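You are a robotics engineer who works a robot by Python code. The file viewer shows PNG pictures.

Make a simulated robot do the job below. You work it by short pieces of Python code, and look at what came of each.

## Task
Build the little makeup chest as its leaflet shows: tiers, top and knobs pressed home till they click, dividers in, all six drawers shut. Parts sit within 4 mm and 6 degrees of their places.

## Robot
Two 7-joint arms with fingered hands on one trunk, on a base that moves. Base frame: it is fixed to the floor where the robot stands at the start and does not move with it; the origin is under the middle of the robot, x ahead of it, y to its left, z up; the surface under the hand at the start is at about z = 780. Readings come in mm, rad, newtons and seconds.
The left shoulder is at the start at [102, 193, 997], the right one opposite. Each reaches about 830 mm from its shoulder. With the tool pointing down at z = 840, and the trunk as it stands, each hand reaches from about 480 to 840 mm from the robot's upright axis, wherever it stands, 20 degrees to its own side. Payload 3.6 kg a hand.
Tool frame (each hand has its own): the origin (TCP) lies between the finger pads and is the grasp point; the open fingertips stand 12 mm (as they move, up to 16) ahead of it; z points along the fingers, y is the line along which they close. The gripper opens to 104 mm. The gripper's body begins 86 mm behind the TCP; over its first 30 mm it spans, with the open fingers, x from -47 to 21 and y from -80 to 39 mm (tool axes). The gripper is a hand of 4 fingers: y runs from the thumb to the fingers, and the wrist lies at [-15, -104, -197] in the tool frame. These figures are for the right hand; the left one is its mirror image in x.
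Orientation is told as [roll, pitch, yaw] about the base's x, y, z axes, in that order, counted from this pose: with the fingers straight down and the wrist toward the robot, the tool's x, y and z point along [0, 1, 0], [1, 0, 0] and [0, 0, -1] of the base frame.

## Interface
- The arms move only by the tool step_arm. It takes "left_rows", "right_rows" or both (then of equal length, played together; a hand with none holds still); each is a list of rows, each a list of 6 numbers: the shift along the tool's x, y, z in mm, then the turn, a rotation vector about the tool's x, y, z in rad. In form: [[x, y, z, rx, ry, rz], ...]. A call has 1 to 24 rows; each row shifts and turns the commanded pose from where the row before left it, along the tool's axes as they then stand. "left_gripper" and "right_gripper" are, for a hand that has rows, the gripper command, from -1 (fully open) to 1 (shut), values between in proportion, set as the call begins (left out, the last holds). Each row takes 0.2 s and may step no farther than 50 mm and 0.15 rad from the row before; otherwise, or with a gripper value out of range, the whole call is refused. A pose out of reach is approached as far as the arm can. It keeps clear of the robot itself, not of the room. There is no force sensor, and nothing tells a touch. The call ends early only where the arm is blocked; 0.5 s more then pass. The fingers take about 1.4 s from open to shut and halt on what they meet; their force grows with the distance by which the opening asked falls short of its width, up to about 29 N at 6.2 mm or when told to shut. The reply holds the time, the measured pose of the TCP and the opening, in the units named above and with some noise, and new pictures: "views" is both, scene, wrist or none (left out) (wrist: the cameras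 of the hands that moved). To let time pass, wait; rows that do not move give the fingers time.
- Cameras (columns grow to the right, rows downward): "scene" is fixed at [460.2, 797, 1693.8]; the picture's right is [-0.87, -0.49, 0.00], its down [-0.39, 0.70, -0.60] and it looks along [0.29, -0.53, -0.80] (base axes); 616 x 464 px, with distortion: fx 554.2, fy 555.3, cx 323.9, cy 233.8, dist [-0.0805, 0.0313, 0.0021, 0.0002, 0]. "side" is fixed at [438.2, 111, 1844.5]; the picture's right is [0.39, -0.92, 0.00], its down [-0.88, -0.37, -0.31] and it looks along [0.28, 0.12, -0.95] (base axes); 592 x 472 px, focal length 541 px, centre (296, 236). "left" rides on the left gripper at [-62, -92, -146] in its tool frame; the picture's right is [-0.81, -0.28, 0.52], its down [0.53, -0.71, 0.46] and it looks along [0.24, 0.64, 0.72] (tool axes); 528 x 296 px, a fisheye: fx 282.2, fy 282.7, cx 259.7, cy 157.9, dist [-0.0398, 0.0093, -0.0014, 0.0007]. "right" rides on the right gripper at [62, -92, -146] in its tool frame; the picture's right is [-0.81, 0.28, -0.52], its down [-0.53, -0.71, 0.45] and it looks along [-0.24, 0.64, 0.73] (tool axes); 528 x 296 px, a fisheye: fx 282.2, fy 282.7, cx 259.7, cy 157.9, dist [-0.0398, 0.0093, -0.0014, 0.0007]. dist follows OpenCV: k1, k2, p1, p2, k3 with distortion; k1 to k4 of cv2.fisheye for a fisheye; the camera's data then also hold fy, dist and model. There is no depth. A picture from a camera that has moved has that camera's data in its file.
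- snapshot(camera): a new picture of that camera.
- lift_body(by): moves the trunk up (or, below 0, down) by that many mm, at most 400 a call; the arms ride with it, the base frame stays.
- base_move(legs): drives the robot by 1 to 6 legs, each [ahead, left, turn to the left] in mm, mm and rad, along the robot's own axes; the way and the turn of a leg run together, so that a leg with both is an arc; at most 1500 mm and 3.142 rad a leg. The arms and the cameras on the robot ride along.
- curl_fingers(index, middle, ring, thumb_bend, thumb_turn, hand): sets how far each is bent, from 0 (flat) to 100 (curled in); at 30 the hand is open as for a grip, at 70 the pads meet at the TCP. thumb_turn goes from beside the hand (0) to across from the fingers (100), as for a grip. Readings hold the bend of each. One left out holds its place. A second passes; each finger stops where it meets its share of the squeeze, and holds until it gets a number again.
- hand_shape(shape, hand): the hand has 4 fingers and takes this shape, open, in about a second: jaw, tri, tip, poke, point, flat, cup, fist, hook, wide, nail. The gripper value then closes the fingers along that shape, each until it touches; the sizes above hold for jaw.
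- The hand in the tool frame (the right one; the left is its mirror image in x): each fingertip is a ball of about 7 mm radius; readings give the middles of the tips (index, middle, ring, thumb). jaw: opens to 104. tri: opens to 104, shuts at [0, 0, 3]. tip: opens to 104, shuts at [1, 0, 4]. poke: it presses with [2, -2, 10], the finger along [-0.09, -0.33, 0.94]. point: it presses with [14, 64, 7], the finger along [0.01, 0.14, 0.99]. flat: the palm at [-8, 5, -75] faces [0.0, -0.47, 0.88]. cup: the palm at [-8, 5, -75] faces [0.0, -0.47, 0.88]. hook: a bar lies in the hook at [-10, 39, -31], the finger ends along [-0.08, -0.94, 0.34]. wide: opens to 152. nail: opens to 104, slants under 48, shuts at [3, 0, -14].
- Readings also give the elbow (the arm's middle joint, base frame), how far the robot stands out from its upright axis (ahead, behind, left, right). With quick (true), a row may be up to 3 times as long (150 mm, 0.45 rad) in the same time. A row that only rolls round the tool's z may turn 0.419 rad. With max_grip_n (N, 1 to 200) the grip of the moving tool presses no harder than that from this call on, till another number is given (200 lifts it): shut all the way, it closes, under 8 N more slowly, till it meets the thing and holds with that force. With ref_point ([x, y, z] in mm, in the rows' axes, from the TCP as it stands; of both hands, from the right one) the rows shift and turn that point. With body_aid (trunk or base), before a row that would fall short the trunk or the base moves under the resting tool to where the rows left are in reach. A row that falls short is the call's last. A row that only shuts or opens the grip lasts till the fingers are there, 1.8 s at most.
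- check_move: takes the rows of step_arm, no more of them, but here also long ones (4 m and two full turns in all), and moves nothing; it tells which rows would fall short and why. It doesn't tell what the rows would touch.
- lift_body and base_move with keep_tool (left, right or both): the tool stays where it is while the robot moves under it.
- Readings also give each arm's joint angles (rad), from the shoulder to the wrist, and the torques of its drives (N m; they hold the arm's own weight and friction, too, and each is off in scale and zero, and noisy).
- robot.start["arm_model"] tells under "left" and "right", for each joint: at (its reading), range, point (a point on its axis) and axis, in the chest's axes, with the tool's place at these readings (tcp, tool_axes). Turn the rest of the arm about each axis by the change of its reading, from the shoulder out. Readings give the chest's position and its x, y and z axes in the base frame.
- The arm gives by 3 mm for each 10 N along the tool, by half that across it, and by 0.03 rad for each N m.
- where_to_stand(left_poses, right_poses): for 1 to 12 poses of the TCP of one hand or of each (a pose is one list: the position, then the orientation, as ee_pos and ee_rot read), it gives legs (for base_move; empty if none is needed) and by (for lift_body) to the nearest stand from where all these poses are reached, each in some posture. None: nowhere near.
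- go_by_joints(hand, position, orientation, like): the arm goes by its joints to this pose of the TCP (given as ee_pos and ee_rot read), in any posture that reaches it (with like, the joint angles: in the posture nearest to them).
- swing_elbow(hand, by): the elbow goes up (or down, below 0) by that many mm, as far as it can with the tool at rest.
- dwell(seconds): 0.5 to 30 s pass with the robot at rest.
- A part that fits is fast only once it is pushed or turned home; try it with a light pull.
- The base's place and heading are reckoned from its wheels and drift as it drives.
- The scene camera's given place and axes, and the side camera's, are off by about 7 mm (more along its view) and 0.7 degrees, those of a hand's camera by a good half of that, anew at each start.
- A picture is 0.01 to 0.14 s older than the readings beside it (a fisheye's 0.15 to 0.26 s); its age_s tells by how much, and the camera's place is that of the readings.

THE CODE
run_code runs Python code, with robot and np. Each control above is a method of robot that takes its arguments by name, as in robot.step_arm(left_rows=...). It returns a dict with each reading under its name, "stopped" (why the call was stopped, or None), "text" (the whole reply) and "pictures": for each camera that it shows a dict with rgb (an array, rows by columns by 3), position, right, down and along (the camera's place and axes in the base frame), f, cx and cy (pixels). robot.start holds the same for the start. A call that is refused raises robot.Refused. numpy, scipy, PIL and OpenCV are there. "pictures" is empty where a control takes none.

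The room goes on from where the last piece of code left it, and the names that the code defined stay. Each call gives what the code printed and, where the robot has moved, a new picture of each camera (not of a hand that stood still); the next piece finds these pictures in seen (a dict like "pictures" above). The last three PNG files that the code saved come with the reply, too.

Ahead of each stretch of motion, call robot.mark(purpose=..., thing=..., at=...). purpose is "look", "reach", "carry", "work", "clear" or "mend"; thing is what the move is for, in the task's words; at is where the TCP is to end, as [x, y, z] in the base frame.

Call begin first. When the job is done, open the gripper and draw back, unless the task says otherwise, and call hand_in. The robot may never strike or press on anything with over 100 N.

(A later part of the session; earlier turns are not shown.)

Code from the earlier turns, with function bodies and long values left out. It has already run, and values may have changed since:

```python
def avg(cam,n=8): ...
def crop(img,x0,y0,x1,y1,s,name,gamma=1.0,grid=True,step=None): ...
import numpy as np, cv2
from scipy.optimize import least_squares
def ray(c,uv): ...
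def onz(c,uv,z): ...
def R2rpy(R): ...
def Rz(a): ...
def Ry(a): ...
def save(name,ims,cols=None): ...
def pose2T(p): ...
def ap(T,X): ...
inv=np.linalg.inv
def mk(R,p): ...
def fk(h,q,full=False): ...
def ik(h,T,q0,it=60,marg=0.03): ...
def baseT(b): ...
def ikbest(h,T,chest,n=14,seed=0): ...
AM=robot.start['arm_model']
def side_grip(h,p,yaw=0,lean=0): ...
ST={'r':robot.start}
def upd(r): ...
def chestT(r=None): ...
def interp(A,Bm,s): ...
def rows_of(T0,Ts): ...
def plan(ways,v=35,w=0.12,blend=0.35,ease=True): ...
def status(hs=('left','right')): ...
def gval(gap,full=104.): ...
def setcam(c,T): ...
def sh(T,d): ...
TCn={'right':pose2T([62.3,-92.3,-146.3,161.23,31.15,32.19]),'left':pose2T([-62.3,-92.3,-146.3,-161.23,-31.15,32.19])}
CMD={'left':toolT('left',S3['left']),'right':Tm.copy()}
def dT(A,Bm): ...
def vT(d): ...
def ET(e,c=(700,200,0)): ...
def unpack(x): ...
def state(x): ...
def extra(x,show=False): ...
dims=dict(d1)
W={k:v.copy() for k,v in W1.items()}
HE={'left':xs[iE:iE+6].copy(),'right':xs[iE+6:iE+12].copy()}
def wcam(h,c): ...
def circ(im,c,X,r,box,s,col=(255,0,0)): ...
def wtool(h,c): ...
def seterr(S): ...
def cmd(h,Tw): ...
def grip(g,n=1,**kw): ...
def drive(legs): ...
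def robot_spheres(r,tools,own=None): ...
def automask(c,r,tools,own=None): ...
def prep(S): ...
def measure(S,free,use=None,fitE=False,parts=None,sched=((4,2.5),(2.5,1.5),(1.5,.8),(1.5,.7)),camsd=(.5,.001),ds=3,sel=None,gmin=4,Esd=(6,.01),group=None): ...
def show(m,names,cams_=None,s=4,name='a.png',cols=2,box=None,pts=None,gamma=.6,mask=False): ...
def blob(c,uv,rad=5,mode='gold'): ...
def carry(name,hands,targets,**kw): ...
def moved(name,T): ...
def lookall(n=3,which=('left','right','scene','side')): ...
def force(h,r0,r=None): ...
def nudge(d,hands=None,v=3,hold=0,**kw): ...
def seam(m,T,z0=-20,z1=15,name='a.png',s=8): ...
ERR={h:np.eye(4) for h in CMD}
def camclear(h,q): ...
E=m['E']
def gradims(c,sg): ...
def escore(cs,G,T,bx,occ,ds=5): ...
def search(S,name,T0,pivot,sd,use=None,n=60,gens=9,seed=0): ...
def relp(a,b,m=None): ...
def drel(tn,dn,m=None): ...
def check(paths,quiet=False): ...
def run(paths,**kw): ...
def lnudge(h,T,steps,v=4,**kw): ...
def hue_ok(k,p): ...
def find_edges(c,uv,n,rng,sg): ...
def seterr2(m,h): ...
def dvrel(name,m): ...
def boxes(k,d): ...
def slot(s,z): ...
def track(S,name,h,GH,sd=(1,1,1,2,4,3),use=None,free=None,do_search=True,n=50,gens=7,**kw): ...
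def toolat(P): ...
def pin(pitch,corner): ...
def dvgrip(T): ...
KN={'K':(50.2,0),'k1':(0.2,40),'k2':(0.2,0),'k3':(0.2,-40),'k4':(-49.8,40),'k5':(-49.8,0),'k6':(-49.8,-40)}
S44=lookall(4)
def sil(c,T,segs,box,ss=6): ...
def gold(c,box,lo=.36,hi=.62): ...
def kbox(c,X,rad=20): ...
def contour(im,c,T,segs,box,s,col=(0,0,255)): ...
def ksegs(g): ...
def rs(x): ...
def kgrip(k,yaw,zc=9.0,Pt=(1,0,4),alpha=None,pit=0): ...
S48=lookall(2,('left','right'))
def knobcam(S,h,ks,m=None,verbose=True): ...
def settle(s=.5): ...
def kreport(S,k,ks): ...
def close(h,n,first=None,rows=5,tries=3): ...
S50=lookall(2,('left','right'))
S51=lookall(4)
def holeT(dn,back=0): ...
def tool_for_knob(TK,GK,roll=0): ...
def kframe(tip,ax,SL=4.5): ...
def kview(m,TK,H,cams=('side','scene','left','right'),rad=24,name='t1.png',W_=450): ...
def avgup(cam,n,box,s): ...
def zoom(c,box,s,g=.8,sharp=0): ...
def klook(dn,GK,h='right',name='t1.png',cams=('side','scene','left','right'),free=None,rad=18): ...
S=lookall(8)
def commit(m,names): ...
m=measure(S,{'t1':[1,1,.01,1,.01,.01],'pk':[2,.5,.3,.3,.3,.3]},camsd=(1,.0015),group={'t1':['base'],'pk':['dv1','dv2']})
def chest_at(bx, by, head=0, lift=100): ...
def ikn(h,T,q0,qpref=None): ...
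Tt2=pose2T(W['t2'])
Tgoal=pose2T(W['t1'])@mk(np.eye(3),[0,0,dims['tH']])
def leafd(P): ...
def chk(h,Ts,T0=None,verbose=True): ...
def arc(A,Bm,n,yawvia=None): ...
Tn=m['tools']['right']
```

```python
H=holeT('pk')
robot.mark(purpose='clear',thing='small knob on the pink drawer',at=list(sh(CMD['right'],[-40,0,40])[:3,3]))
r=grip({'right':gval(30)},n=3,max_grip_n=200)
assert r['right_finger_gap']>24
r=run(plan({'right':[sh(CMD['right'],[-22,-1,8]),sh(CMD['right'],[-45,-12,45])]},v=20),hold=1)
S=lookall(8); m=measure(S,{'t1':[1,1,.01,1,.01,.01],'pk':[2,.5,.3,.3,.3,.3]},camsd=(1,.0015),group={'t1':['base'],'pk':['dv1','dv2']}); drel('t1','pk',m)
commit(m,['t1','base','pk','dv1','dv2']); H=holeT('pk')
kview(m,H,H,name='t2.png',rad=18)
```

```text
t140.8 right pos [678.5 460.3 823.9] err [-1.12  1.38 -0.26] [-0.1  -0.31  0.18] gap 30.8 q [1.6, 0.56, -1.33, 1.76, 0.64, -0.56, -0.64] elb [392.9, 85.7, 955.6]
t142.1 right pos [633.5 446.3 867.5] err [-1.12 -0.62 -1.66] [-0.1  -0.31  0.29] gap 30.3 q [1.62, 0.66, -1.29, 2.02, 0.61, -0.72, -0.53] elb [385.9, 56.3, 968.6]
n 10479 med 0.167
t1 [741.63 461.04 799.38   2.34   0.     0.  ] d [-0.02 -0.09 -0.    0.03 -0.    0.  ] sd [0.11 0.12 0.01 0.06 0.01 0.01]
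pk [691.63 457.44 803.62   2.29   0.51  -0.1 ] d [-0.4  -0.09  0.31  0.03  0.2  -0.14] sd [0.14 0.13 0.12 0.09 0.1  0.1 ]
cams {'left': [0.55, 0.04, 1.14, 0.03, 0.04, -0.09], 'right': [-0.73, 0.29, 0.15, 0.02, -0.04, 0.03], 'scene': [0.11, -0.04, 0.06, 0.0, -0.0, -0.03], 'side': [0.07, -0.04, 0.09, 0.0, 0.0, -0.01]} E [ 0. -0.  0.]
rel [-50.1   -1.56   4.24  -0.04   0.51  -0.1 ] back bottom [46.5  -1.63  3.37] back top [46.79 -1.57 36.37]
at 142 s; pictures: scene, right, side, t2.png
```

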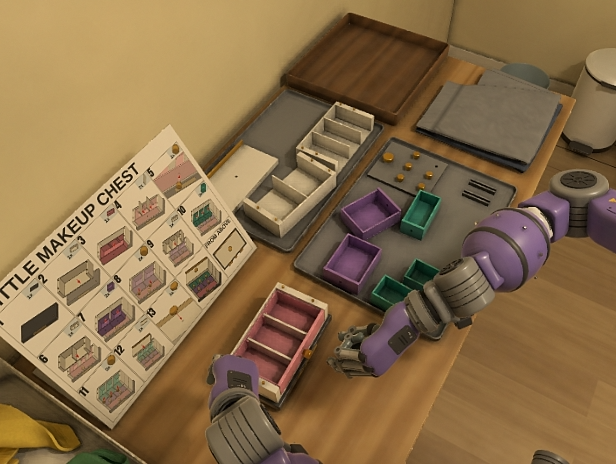

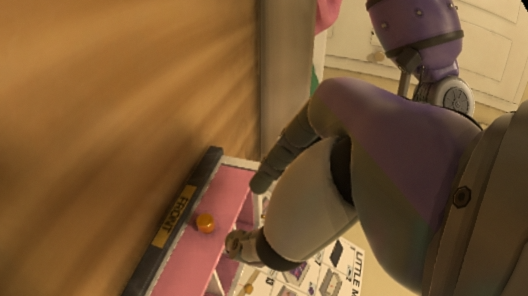

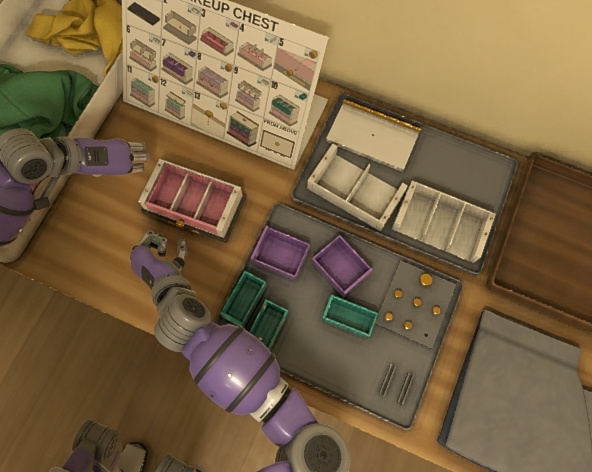

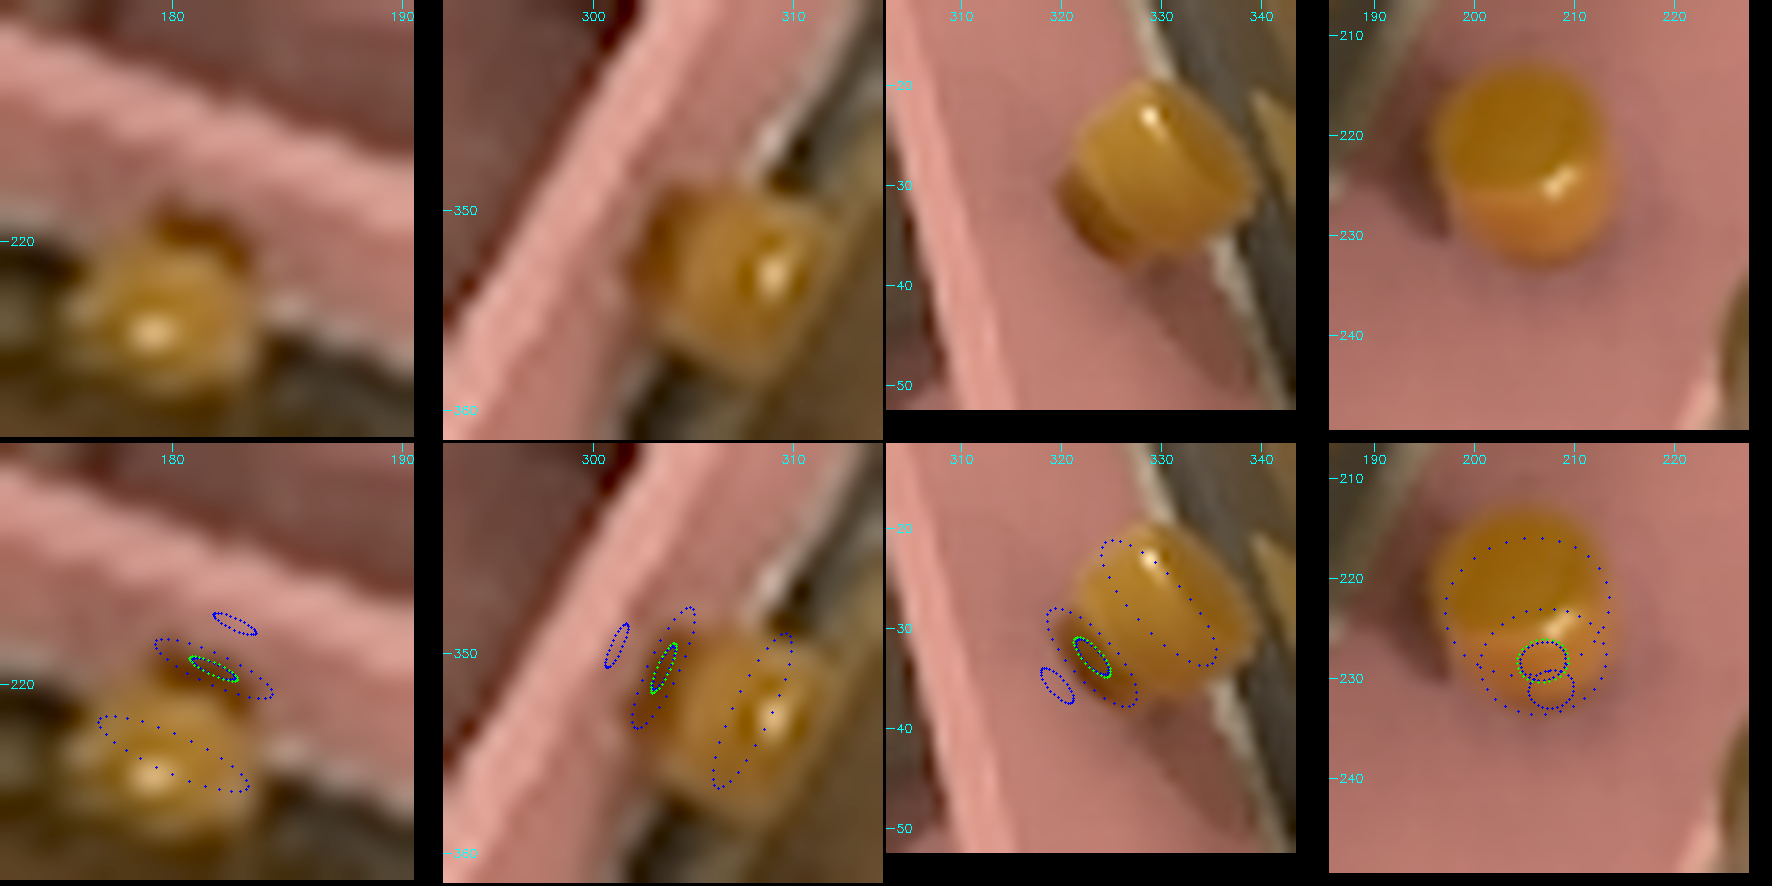

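```python
def kseg2(g):
    R,z0,z1,rc,b=g
    return [(0,rc,z0,rc),(z0,R-b,z0+b,R),(z0+b,R,z1-b,R),(z1-b,R,z1,R-b)]
def gold2(c,box):
    x0,y0,x1,y1=box; p=c['frgb'][y0:y1,x0:x1]; q=(p[...,2]+2)/(p[...,1]+2); return q
its=[]
for k in('left','right','side','scene'):
    c=m['cams'][k]; b=kbox(c,ap(H,[0,0,7]),14); q=gold2(c,b); its.append((c,b,q))
save('a.png',[cv2.resize(np.clip(q*220,0,255).astype(np.uint8),(400,400),interpolation=cv2.INTER_NEAREST)[...,None].repeat(3,2) for c,b,q in its],4)
def rs(x):
    o=[]
    for i,(c,b,q) in enumerate(its[:2]):
        s_=sil(c,H@mk(np.eye(3),[x[5],x[6],0]),kseg2(x[:5]),b); o.append((np.clip((.8-q)/(.8-.35),0,1)-s_).ravel())
    return np.concatenate(o)
r_=least_squares(rs,[7.5,4.5,13,5,1.5,0,0],jac=lambda x:np.array([(rs(x+e*.2)-rs(x-e*.2))/.4 for e in np.eye(7)]).T,loss='soft_l1',f_scale=.2,max_nfev=15); print(r_.x)
ims=[]
for c,b,q in its:
    s_=int(450/(b[2]-b[0])); ims.append(contour(crop(c,*b,s_,None,.7),c,H@mk(np.eye(3),[r_.x[5],r_.x[6],0]),kseg2(r_.x[:5]),b,s_))
save('t1.png',ims,4)
```

```text
[ 7.6   2.38 14.69  5.66  2.77 -1.09  0.5 ]
at 142 s; pictures: a.png, t1.png
```

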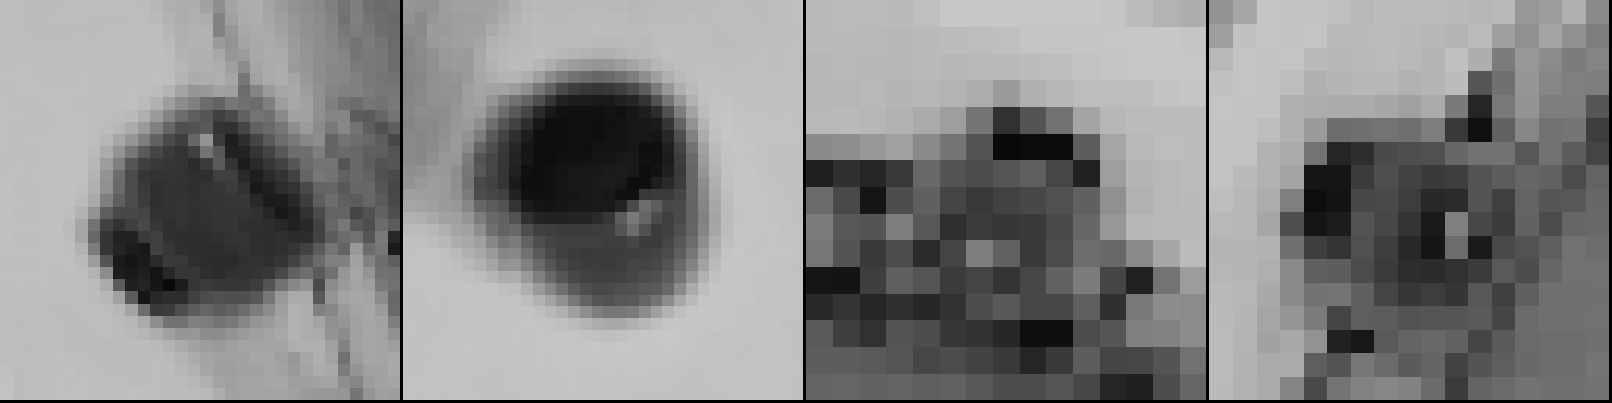

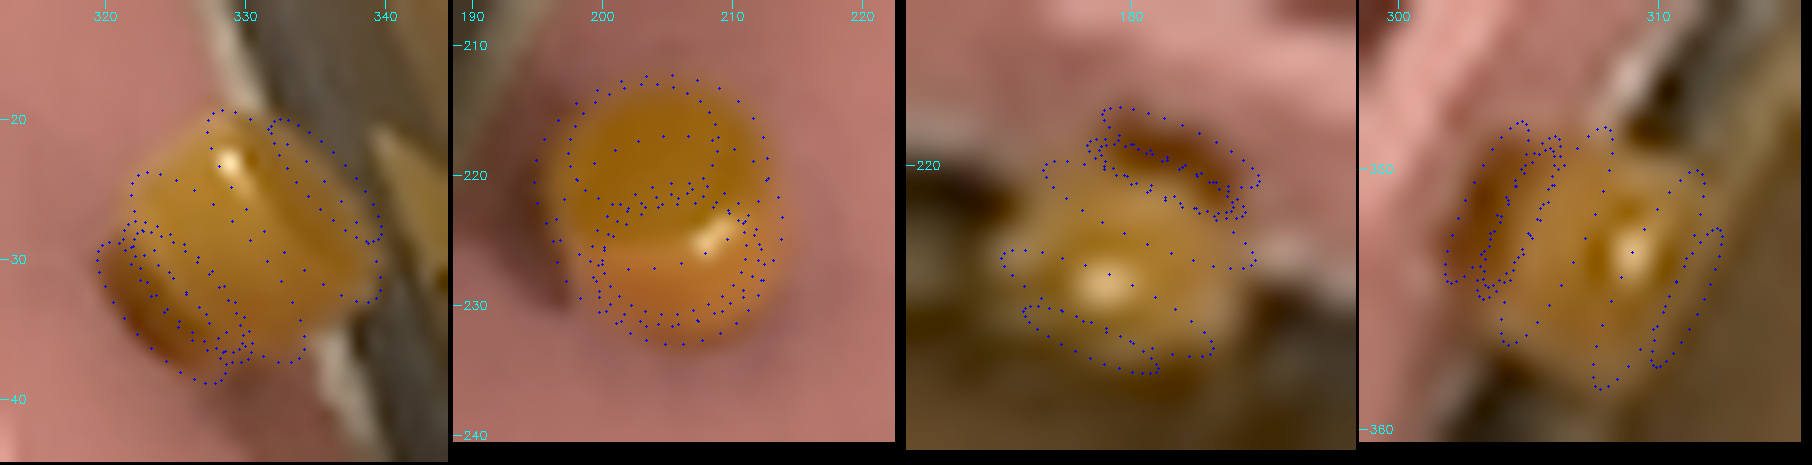

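```python
SS=[(k,v['r']['t'],np.round(v['r']['right_ee_pos']).tolist(),list(v)) for k,v in globals().items() if isinstance(v,dict) and 'r' in v and 'right' in v and isinstance(v['r'],dict)]
for x in SS[-14:]: print(x)
S60=S; m60=m
```

```text
('S39', 98.1, [735.0, 440.0, 868.0], ['left', 'right', 'scene', 'side', 'r'])
('S40', 99.4, [741.0, 440.0, 859.0], ['left', 'right', 'scene', 'side', 'r'])
('S41', 100.5, [740.0, 438.0, 854.0], ['left', 'right', 'scene', 'side', 'r'])
('S42', 101.7, [739.0, 440.0, 847.0], ['left', 'right', 'scene', 'side', 'r'])
('S43', 105.4, [734.0, 436.0, 888.0], ['left', 'right', 'scene', 'side', 'r'])
('S44', 111.5, [673.0, -76.0, 842.0], ['left', 'right', 'scene', 'side', 'r'])
('S45', 113.0, [671.0, -77.0, 803.0], ['left', 'right', 'r'])
('S46', 113.7, [671.0, -77.0, 804.0], ['left', 'right', 'r'])
('S47', 115.0, [669.0, -77.0, 836.0], ['left', 'right', 'scene', 'side', 'r'])
('S48', 117.8, [669.0, -74.0, 805.0], ['left', 'right', 'r'])
('S49', 118.3, [669.0, -75.0, 806.0], ['left', 'right', 'r'])
('S50', 120.8, [671.0, -76.0, 805.0], ['left', 'right', 'r'])
('S51', 122.2, [669.0, -76.0, 846.0], ['left', 'right', 'scene', 'side', 'r'])
('S52', 128.4, [646.0, 454.0, 824.0], ['left', 'right', 'scene', 'side', 'r'])
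at 142 s; pictures: none, as the robot has not moved
```

```python
ims=[];KI=[]
Th=pose2T(W['hold'])
for Sx in(S44,S48,S50,S51):
    Tt=knobcam(Sx,'right',['k2','k3','k5','k4'] ,verbose=False); c=setcam(Sx['right'],Tt@TCn['right']@vT(HE['right']))
    for k in('k3','k5','k2'):
        Tk=Th@mk(np.eye(3),[*KN[k],0]); b=kbox(c,ap(Tk,[0,0,7]),14)
        if b[2]-b[0]<15 or b[3]-b[1]<15: continue
        s_=int(330/(b[2]-b[0])); ims.append(contour(crop(c,*b,s_,None,.7),c,Tk,kseg2([7.5,3.3,13.7,5.2,2]),b,s_)); KI.append((c,Tk,b))
save('t2.png',ims,4)
```

```text
n 1974 med 0.262
cams {'right': [0.14, -2.63, -0.65, -0.17, 0.03, 0.1]} E [ 0. -0. -0.]
n 1689 med 0.342
cams {'right': [-0.35, -1.14, -1.2, -0.1, 0.06, 0.14]} E [ 0.  0. -0.]
n 1729 med 0.214
cams {'right': [0.66, -1.66, 0.59, -0.12, 0.05, -0.01]} E [ 0. -0.  0.]
n 1985 med 0.2
cams {'right': [-0.06, 0.54, 3.86, -0.11, 0.06, 0.04]} E [ 0. -0.  0.]
at 142 s; pictures: t2.png
```

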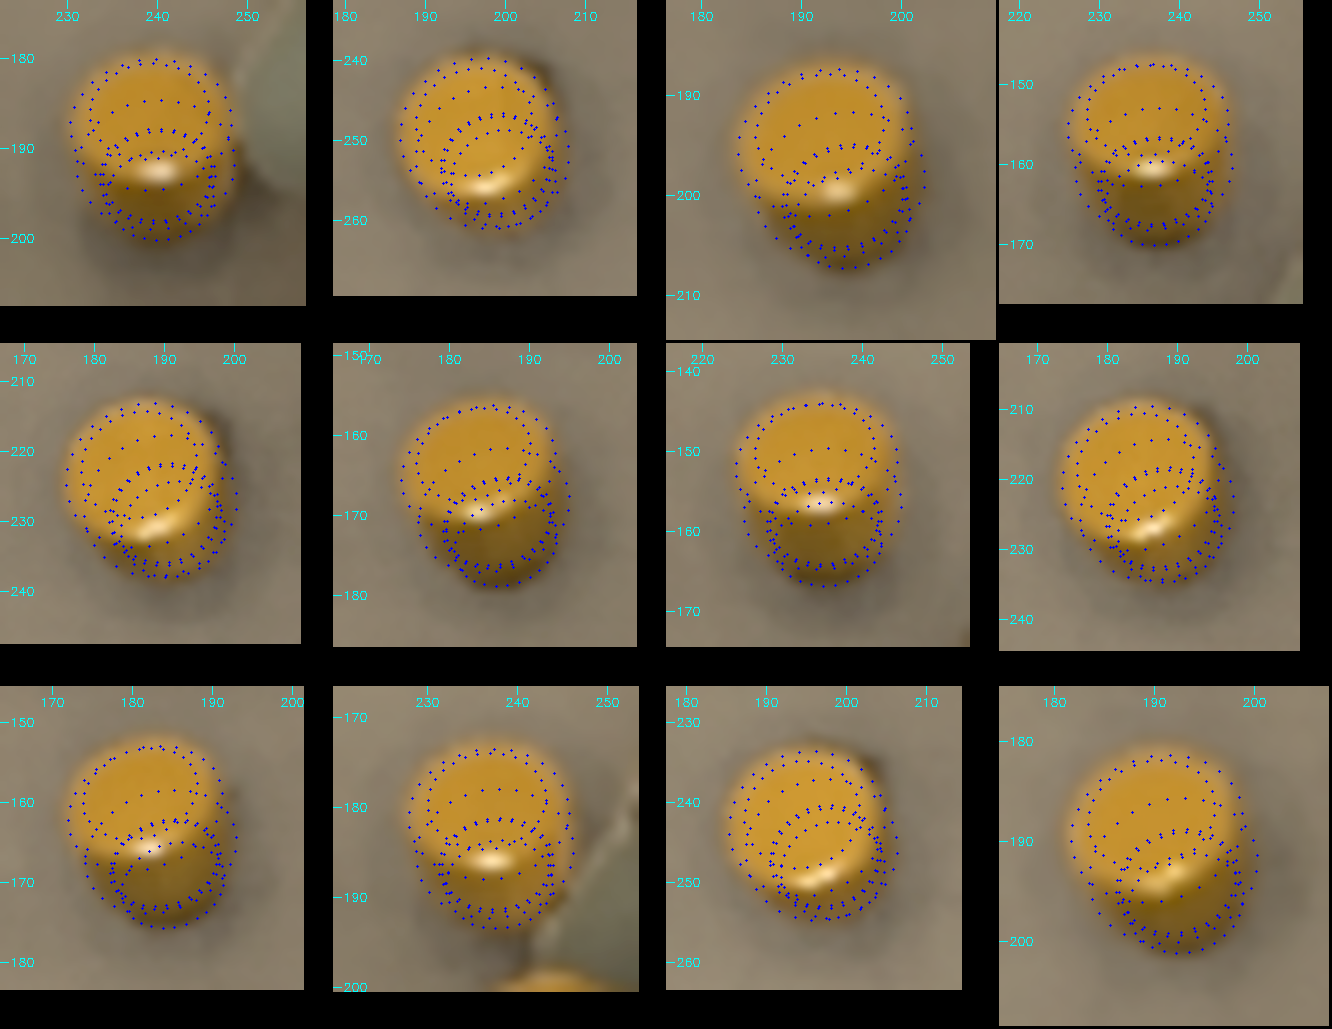

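```python
KG2=[7.5,3.7,14,5,2]
seterr2(m,'right'); seterr2(m,'left'); print(ERR['right'][:3,3],ERR['left'][:3,3])
def track_ik(h,path,q=None,ch=None,step=1):
    q=np.array(ST['r'][h+'_joint angles']) if q is None else q; ch=chestT() if ch is None else ch; o=[]
    for T in path[::step]:
        q,e=ik(h,inv(ch)@T,q); o.append((q.round(2).tolist(),round(e,3),ap(ch,fk(h,q,True)[1][3]).round().tolist(),camclear(h,q)[0]))
    return o
G2=side_grip('right',[0,-44.3,29],0,-15); Tp=pose2T(W['t2'])@G2; D1=170
a=CMD['right']; b=cmd('right',sh(Tp,[-D1-15,0,60]))
mid=arc(a,b,4,-196); mid=[sh(T,[0,0,z]) for T,z in zip(mid,(25,35,25,0))]
for T in mid: print(T[:3,3].round(),np.degrees(R2rpy(T[:3,:3])).round())
Lq=cmd('left',side_grip('left',[742-D1,615,905],25,25))
p=plan({'right':mid,'left':[interp(CMD['left'],Lq,s_) for s_ in(.25,.5,.75,1)]},v=45,w=.145,blend=.5)
check(p)
for o in track_ik('right',p['right'])[::3]: print(o)
for o in track_ik('left',p['left'])[::6]: print(o)
```

```text
[ 1.35 -1.38  0.09] [ 0.88  1.23 -0.23]
[657. 386. 895.] [-37.   0.  48.]
[680. 325. 906.] [-20.   0.  -1.]
[703. 265. 898.] [ -2.   0. -50.]
[726. 204. 874.] [ 15.   0. -99.]
27 rows: every row is in reach
([1.6, 0.65, -1.25, 2.03, 0.56, -0.8, -0.45], np.float64(0.0), [388.0, 61.0, 965.0], 93)
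([1.58, 0.54, -1.14, 2.04, 0.43, -1.2, -0.12], np.float64(0.0), [400.0, 90.0, 954.0], 93)
([1.61, 0.42, -1.07, 1.96, 0.38, -1.53, 0.13], np.float64(0.0), [417.0, 122.0, 957.0], 93)
([1.62, 0.34, -0.99, 1.84, 0.33, -1.75, 0.38], np.float64(0.0), [425.0, 145.0, 959.0], 93)
([1.63, 0.28, -0.9, 1.69, 0.27, -1.9, 0.61], np.float64(0.0), [431.0, 163.0, 962.0], 92)
([1.7, 0.31, -0.93, 1.59, 0.32, -1.97, 0.98], np.float64(0.0), [438.0, 155.0, 980.0], 87)
([1.83, 0.39, -1.11, 1.48, 0.53, -1.98, 1.45], np.float64(0.0), [444.0, 133.0, 1017.0], 76)
([1.92, 0.42, -1.25, 1.39, 0.66, -1.98, 1.89], np.float64(0.0), [447.0, 126.0, 1039.0], 71)
([1.98, 0.41, -1.38, 1.26, 0.76, -1.98, 2.29], np.float64(0.0), [450.0, 130.0, 1052.0], 76)
([1.41, 0.49, -0.43, 1.47, 0.93, -1.33, -0.88], np.float64(0.0), [380.0, 748.0, 928.0], 73)
([1.33, 0.56, -0.4, 1.68, 0.94, -1.39, -0.79], np.float64(0.0), [358.0, 768.0, 917.0], 72)
([1.25, 0.63, -0.35, 1.86, 0.97, -1.45, -0.7], np.float64(0.0), [337.0, 787.0, 911.0], 72)
([1.17, 0.69, -0.3, 2.03, 1.0, -1.49, -0.62], np.float64(0.0), [315.0, 804.0, 909.0], 72)
([1.1, 0.75, -0.23, 2.19, 1.05, -1.53, -0.55], np.float64(0.0), [294.0, 820.0, 909.0], 73)
at 142 s; pictures: scene, side
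```

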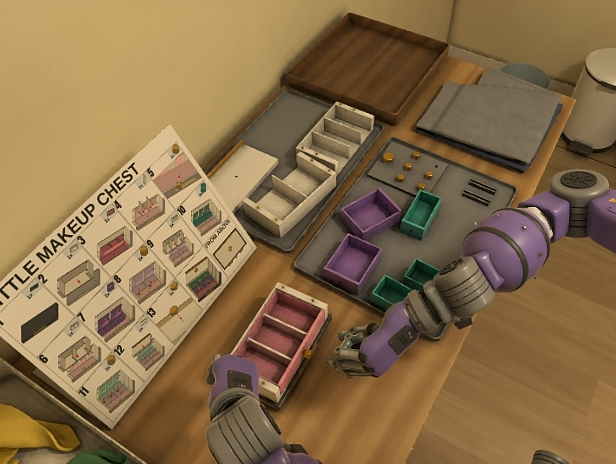

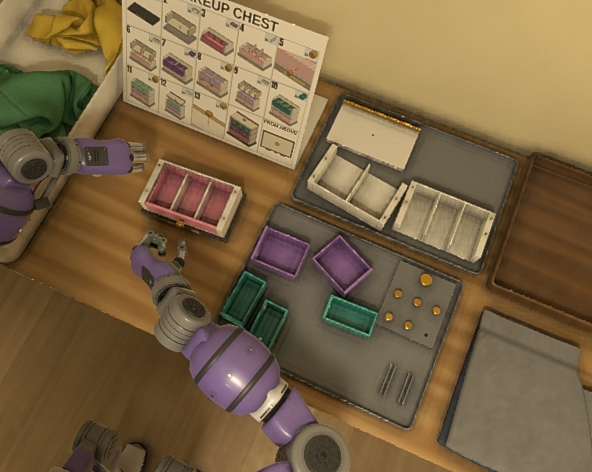

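```python
robot.mark(purpose='reach',thing='tier 2',at=list((inv(E)@Tp)[:3,3]))
r=upd(robot.hand_shape(shape='jaw',hand='right'))
Lq=cmd('left',side_grip('left',[742-80,615,910],25,25))
p=plan({'right':mid,'left':[interp(CMD['left'],Lq,s_) for s_ in(.25,.5,.75,1)]},v=45,w=.145,blend=.5)
r=run(p,grip={'right':-1})
print(r['right_fingertips'],camclear('right',r['right_joint angles']))
```

```text
t149.4 right pos [726.9 204.4 872.7] err [ 1.3   0.53 -1.06] [ 0.16 -0.17  0.25] gap 98.7 q [1.92, 0.37, -1.28, 1.18, 0.67, -2.01, 2.41] elb [452.9, 140.3, 1033.9]
t149.4 left pos [660.9 620.4 911. ] err [-1.14  2.56  1.57] [ 0.3   0.09 -0.2 ] gap 36.2 q [1.31, 0.62, -0.33, 1.85, 1.0, -1.52, -0.71] elb [348.4, 787.2, 926.0]
[[5.6, 58.8, 2.9], [-11.0, 59.8, 4.2], [-26.8, 60.8, 0.2], [0.5, -59.4, 2.1]] (80, -49)
at 149 s; pictures: scene, right, left, side
```

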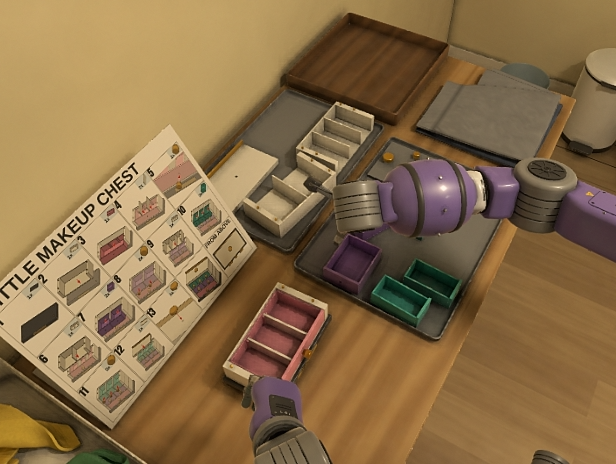

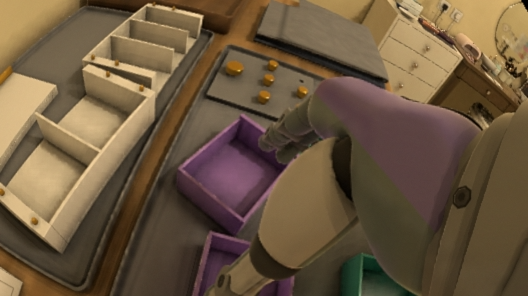

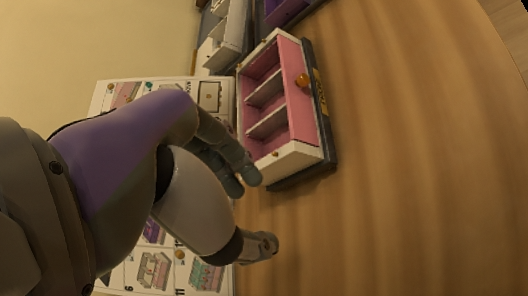

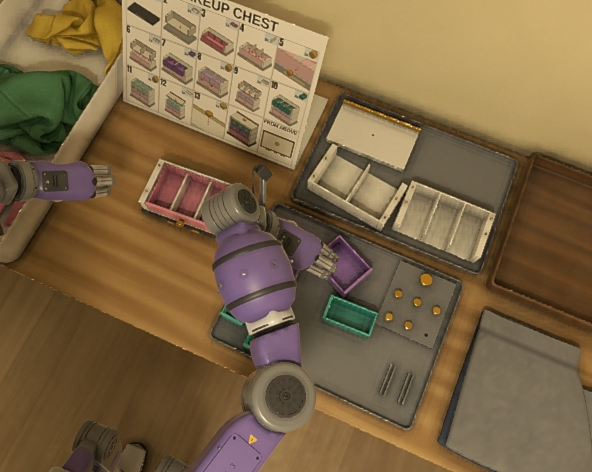

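```python
c=m60['cams']['right']; save('a.png',[crop(c,230,0,400,150,5,None,.8),crop(wcam('side',avg('side',4)),0,60,170,290,4,None,.8)],2)
for uv in[(341,5),(335,25),(322,80),(312,30),(310,100)]:
    d=ray(c,uv)[0]; print(uv,[ (c['position']+d*(y-c['position'][1])/d[1]).round().tolist() for y in(740,790,850)])
cs=wcam('side',avg('side',1))
for uv in[(5,262),(30,240),(75,165),(10,215)]: print(uv,onz(cs,uv,845))
```

```text
(341, 5) [[551.0, 740.0, 901.0], [557.0, 790.0, 900.0], [566.0, 850.0, 899.0]]
(335, 25) [[582.0, 740.0, 895.0], [592.0, 790.0, 893.0], [605.0, 850.0, 891.0]]
(322, 80) [[672.0, 740.0, 883.0], [694.0, 790.0, 880.0], [720.0, 850.0, 877.0]]
(312, 30) [[594.0, 740.0, 862.0], [606.0, 790.0, 857.0], [621.0, 850.0, 850.0]]
(310, 100) [[710.0, 740.0, 868.0], [737.0, 790.0, 863.0], [769.0, 850.0, 857.0]]
(5, 262) [476.03 723.54 845.  ]
(30, 240) [532.94 702.71 845.  ]
(75, 165) [707.   702.74 845.  ]
(10, 215) [562.35 766.28 845.  ]
at 149 s; pictures: a.png
```

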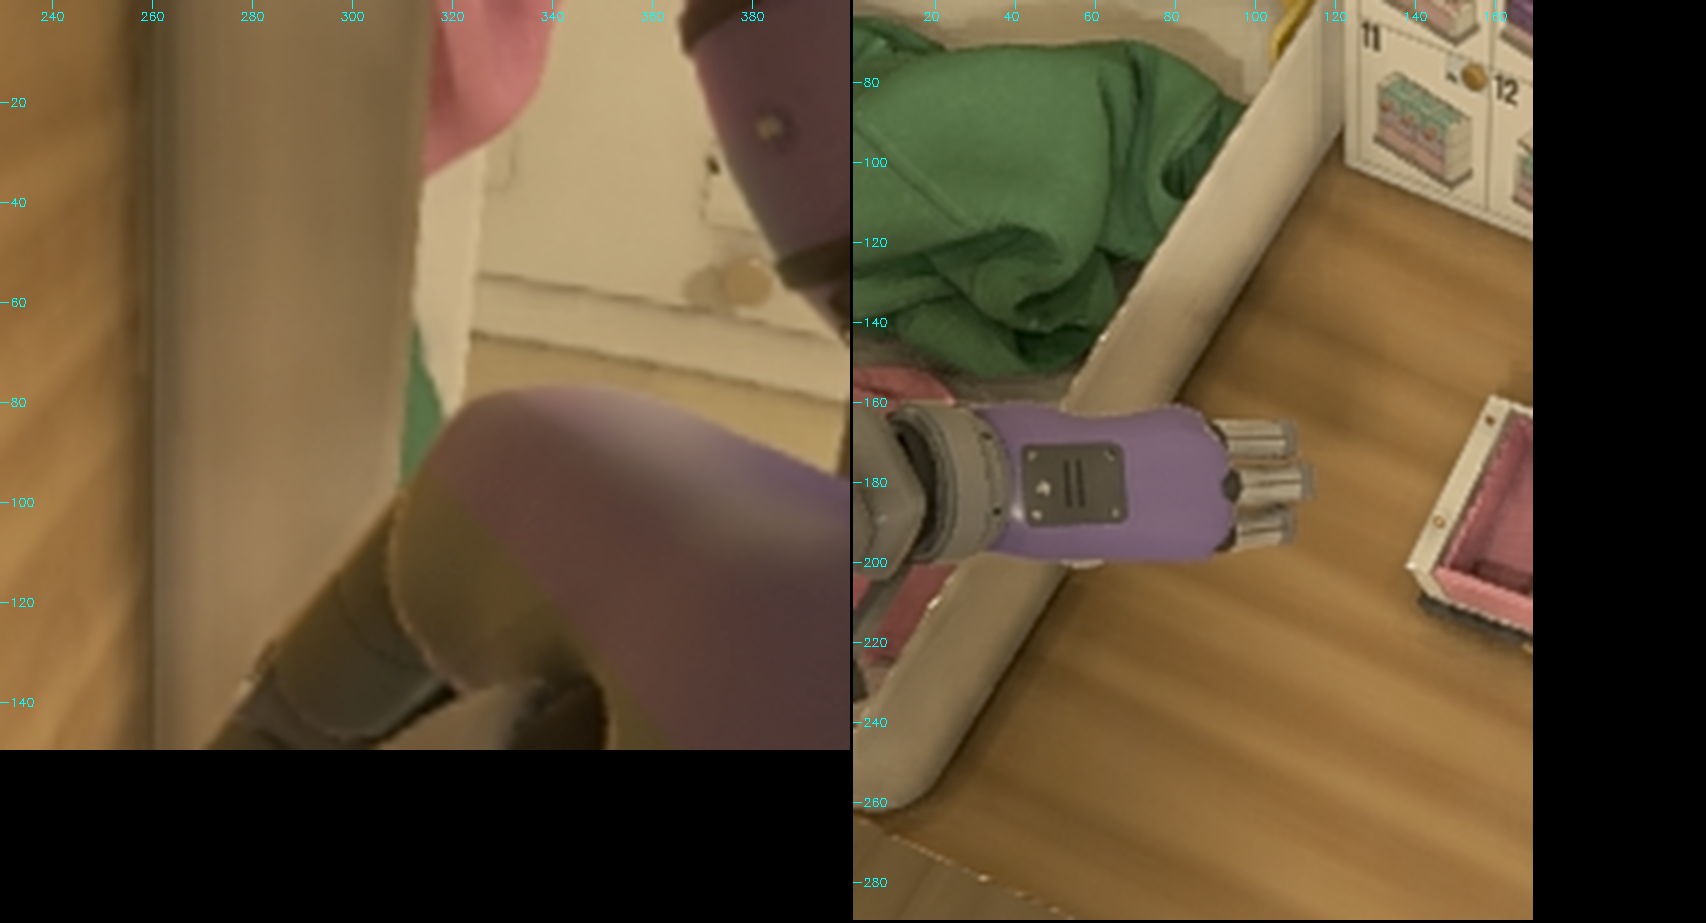

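```python
r=upd(robot.swing_elbow(hand='left',by=70)); status(['left']); print(camclear('left',r['left_joint angles']))
assert r['left_elbow'][2]>975
S=drive([[D1,0,0]])
S=lookall(5)
m=measure(S,{},fitE=True,camsd=(1,.0015),sched=((6,4),(4,2.5),(2.5,1.5),(1.5,.8),(1.5,.7))); E=m['E']
m=measure(S,{'t2':[1,1,.1,1,.1,.1]},camsd=(1,.0015)); show(m,['t2','t3','top'],['right','side','scene'],s=3,name='t1.png',cols=2)
```

```text
t150.6 left pos [660.8 620.3 911.1] err [-1.24  2.46  1.67] [ 0.3   0.09 -0.2 ] gap 36.2 q [1.56, 0.91, -0.78, 1.85, 1.22, -1.2, -0.55] elb [336.5, 845.5, 1000.0]
(85, 39)
[241.1, 416.9, 0.007] [309.1, 419.4, 1105.6] [0.8396, 0.0051, -0.5431]
t152.6 left pos [833.9 621.3 911.8] err [ 3.04 -1.5   0.05] [-0.   -0.17  0.1 ] gap 36.2 q [1.56, 0.91, -0.77, 1.85, 1.22, -1.2, -0.55] elb [510.3, 844.5, 999.2]
t152.6 right pos [899.2 207.7 872.9] err [ 0.87  1.04 -1.48] [-0.21  0.17  0.15] gap 98.7 q [1.92, 0.37, -1.28, 1.18, 0.67, -2.01, 2.4] elb [622.2, 140.7, 1038.6]
n 8619 med 0.179
cams {'left': [1.6, 0.58, 1.39, 0.03, 0.04, -0.0], 'right': [-0.54, 1.59, 2.32, 0.08, 0.09, -0.1], 'scene': [0.14, -0.07, 0.32, 0.01, 0.0, -0.01], 'side': [0.04, -0.05, 0.08, 0.0, -0.0, -0.01]} E [ 1.06 -1.89 -0.1 ]
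n 8628 med 0.176
t2 [902.59 159.12 785.04 170.58  -0.    -0.  ] d [-0.24 -0.03  0.01  0.01 -0.   -0.  ] sd [0.11 0.12 0.09 0.09 0.09 0.08]
cams {'left': [1.59, 0.6, 1.4, 0.04, 0.04, -0.0], 'right': [-0.38, 1.53, 2.31, 0.07, 0.07, -0.1], 'scene': [0.12, -0.07, 0.35, 0.01, 0.0, -0.01], 'side': [0.04, -0.04, 0.09, 0.0, -0.0, -0.01]} E [-0. -0.  0.]
at 153 s; pictures: scene, right, left, side, t1.png
```

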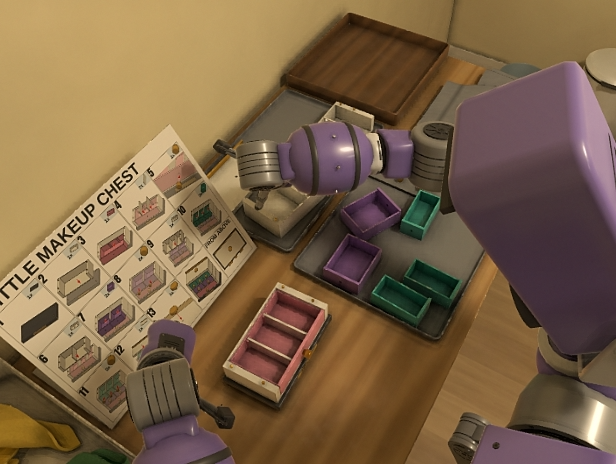

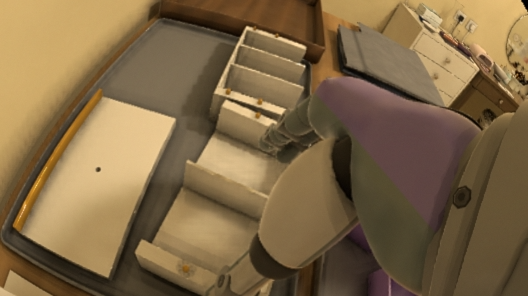

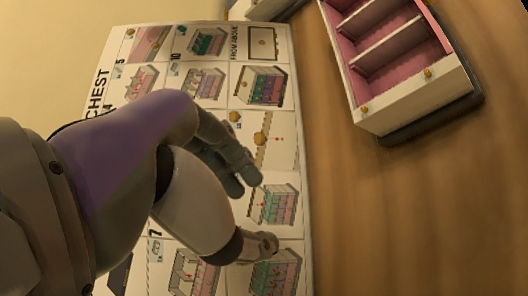

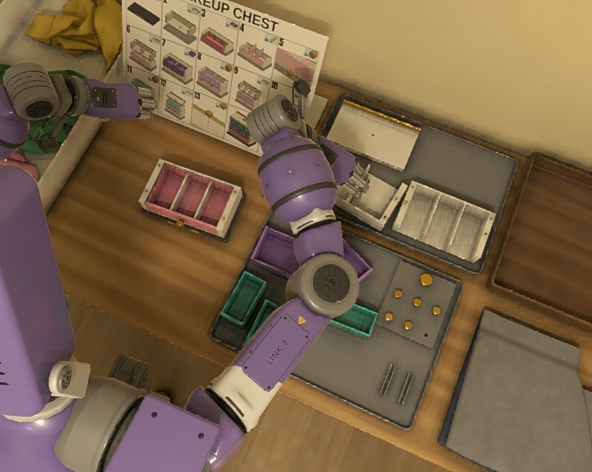

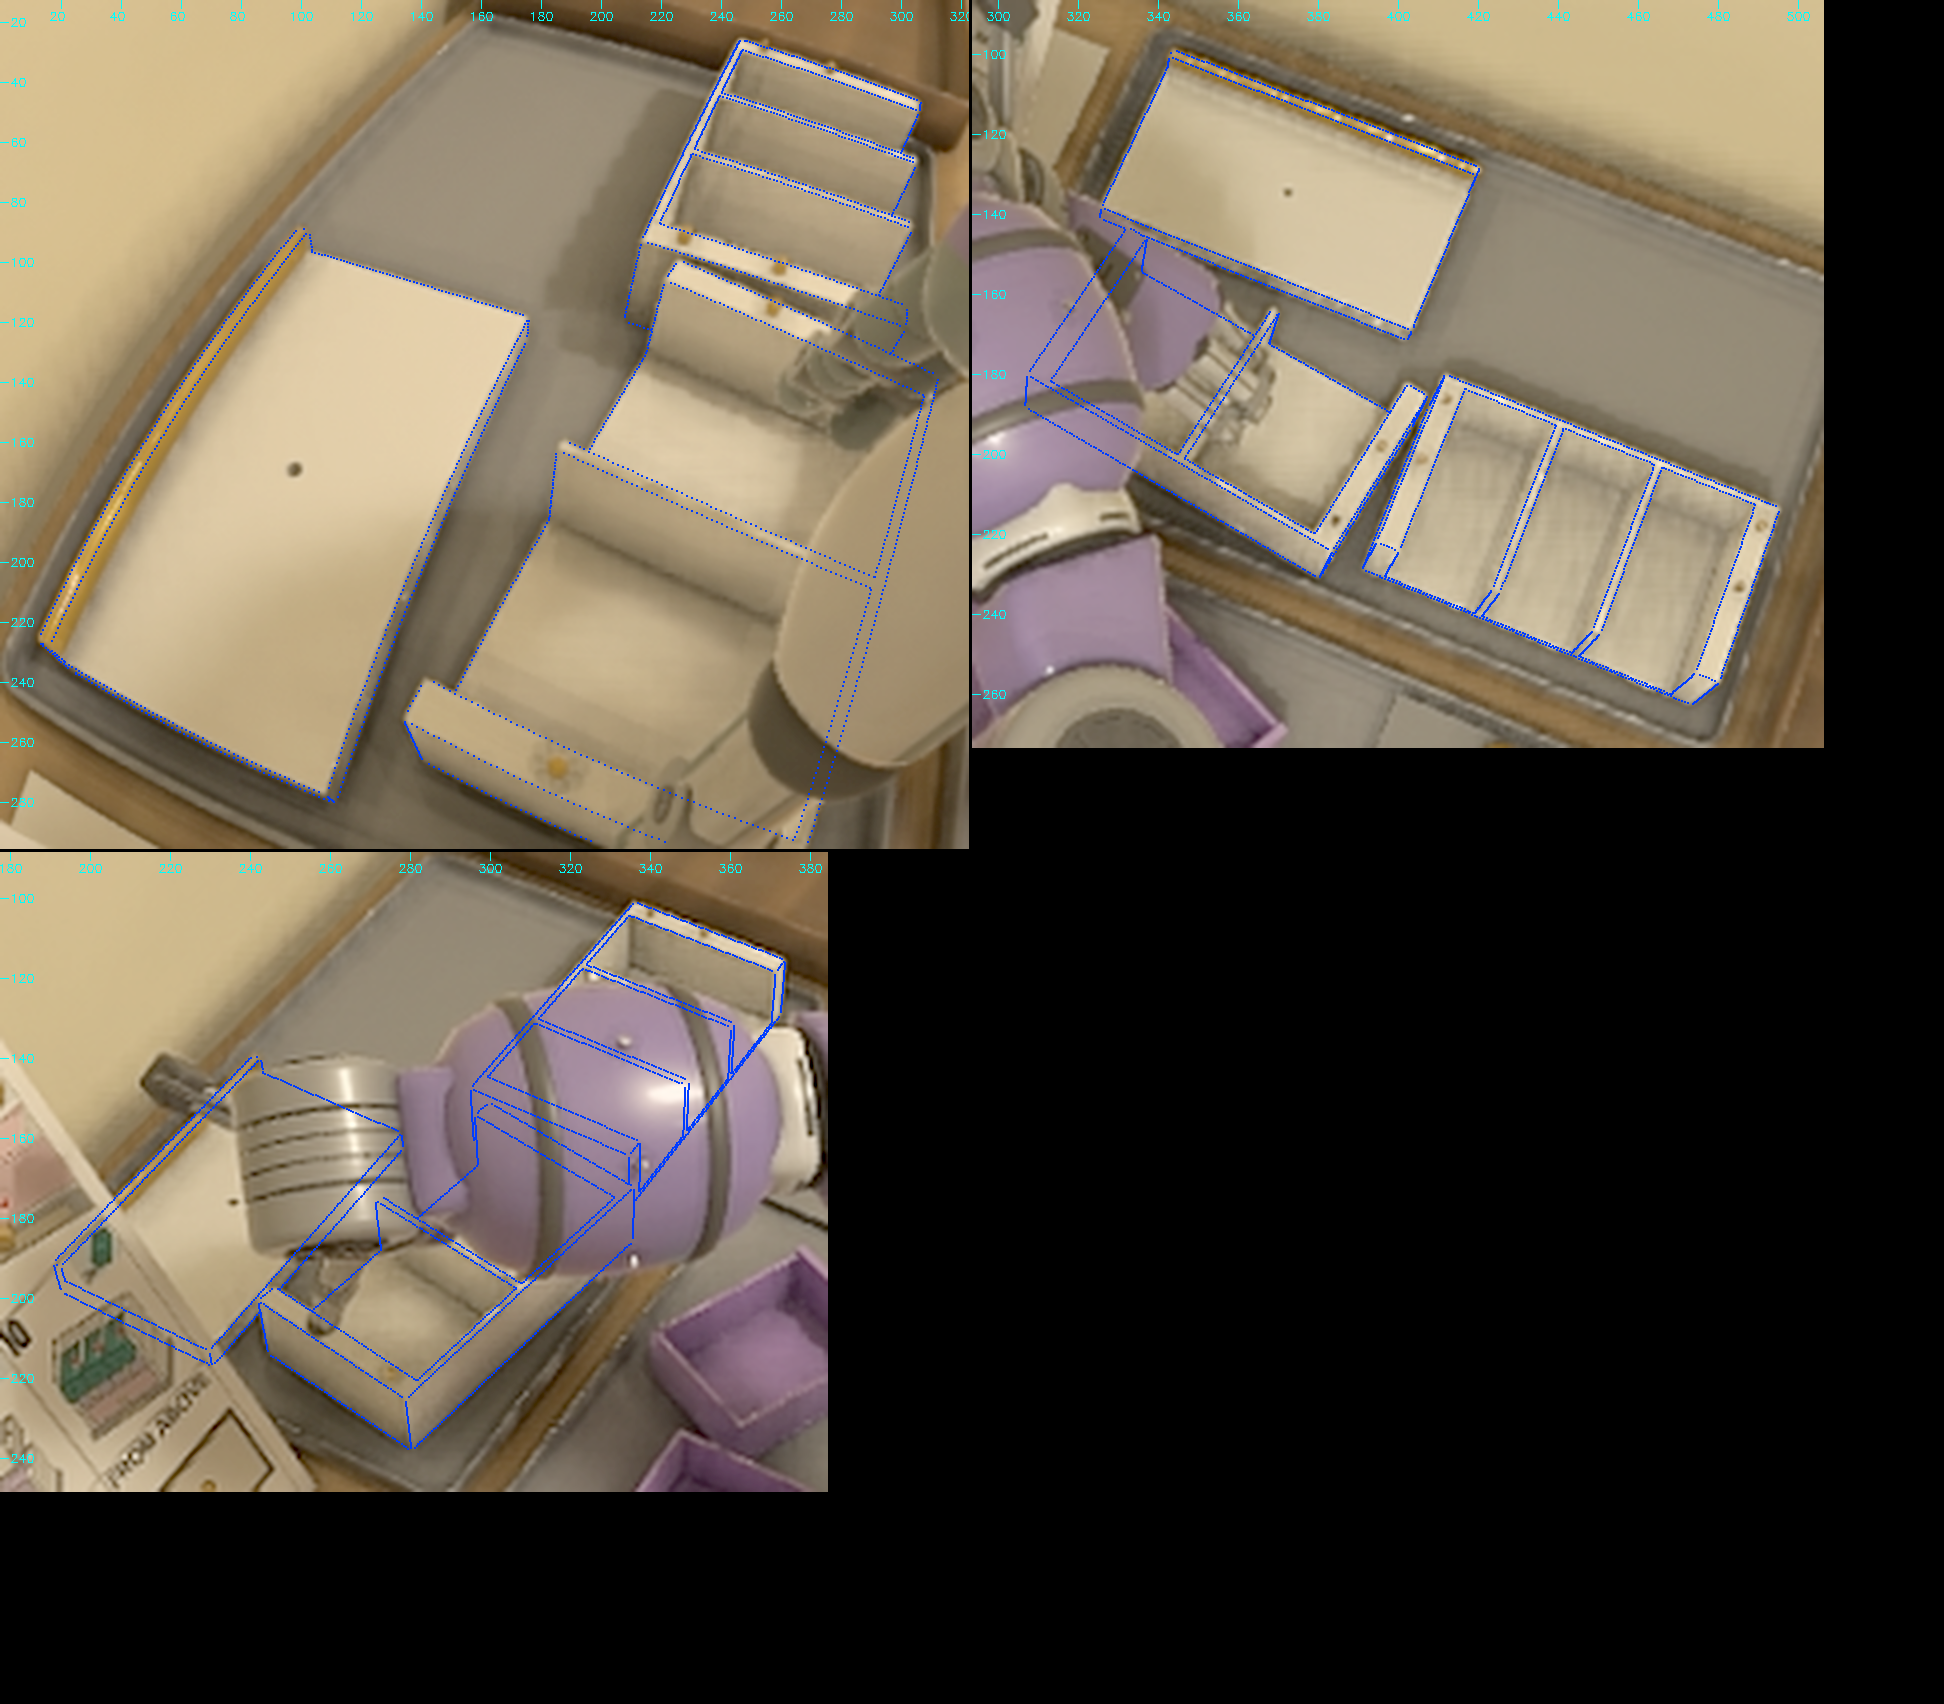

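```python
W['t2']=m['W']['t2']; seterr2(m,'right'); seterr2(m,'left'); print(ERR['right'][:3,3])
Tp=pose2T(W['t2'])@G2
p=plan({'right':[cmd('right',sh(Tp,[0,0,32])),cmd('right',Tp)]},v=14,blend=.3); r0=ST['r']
r=run(p,hold=1); print(force('right',r0))
S=lookall(4,('right','side','scene')); m=measure(S,{'t2':[1,1,.1,1,.1,.1]},camsd=(1,.0015))
Tt=m['tools']['right']; print(ap(inv(pose2T(m['W']['t2']))@Tt,r['right_fingertips']))
```

```text
[ 0.16 -0.83  2.46]
t154.0 right pos [910.4 206.5 814.8] err [ 0.13 -0.14 -1.56] [-0.11  0.5   0.03] gap 98.7 q [1.84, 0.31, -1.3, 1.02, 0.61, -1.89, 2.4] elb [618.9, 163.4, 1010.6]
[-0.91  1.4   2.  ]
n 7430 med 0.167
t2 [902.55 159.14 785.06 170.64   0.02  -0.03] d [-0.04  0.02  0.03  0.06  0.02 -0.03] sd [0.11 0.12 0.09 0.08 0.09 0.08]
cams {'right': [-0.03, -0.24, -1.14, 0.12, 0.07, -0.0], 'scene': [0.16, -0.08, 0.35, 0.0, 0.0, -0.01], 'side': [0.03, -0.04, 0.07, -0.0, -0.0, -0.01]} E [0. 0. 0.]
[[  -5.62   14.62   30.41]
 [  10.1    15.56   24.91]
 [  26.4    16.48   24.75]
 [  -1.   -103.6    29.89]]
at 154 s; pictures: scene, right, side
```

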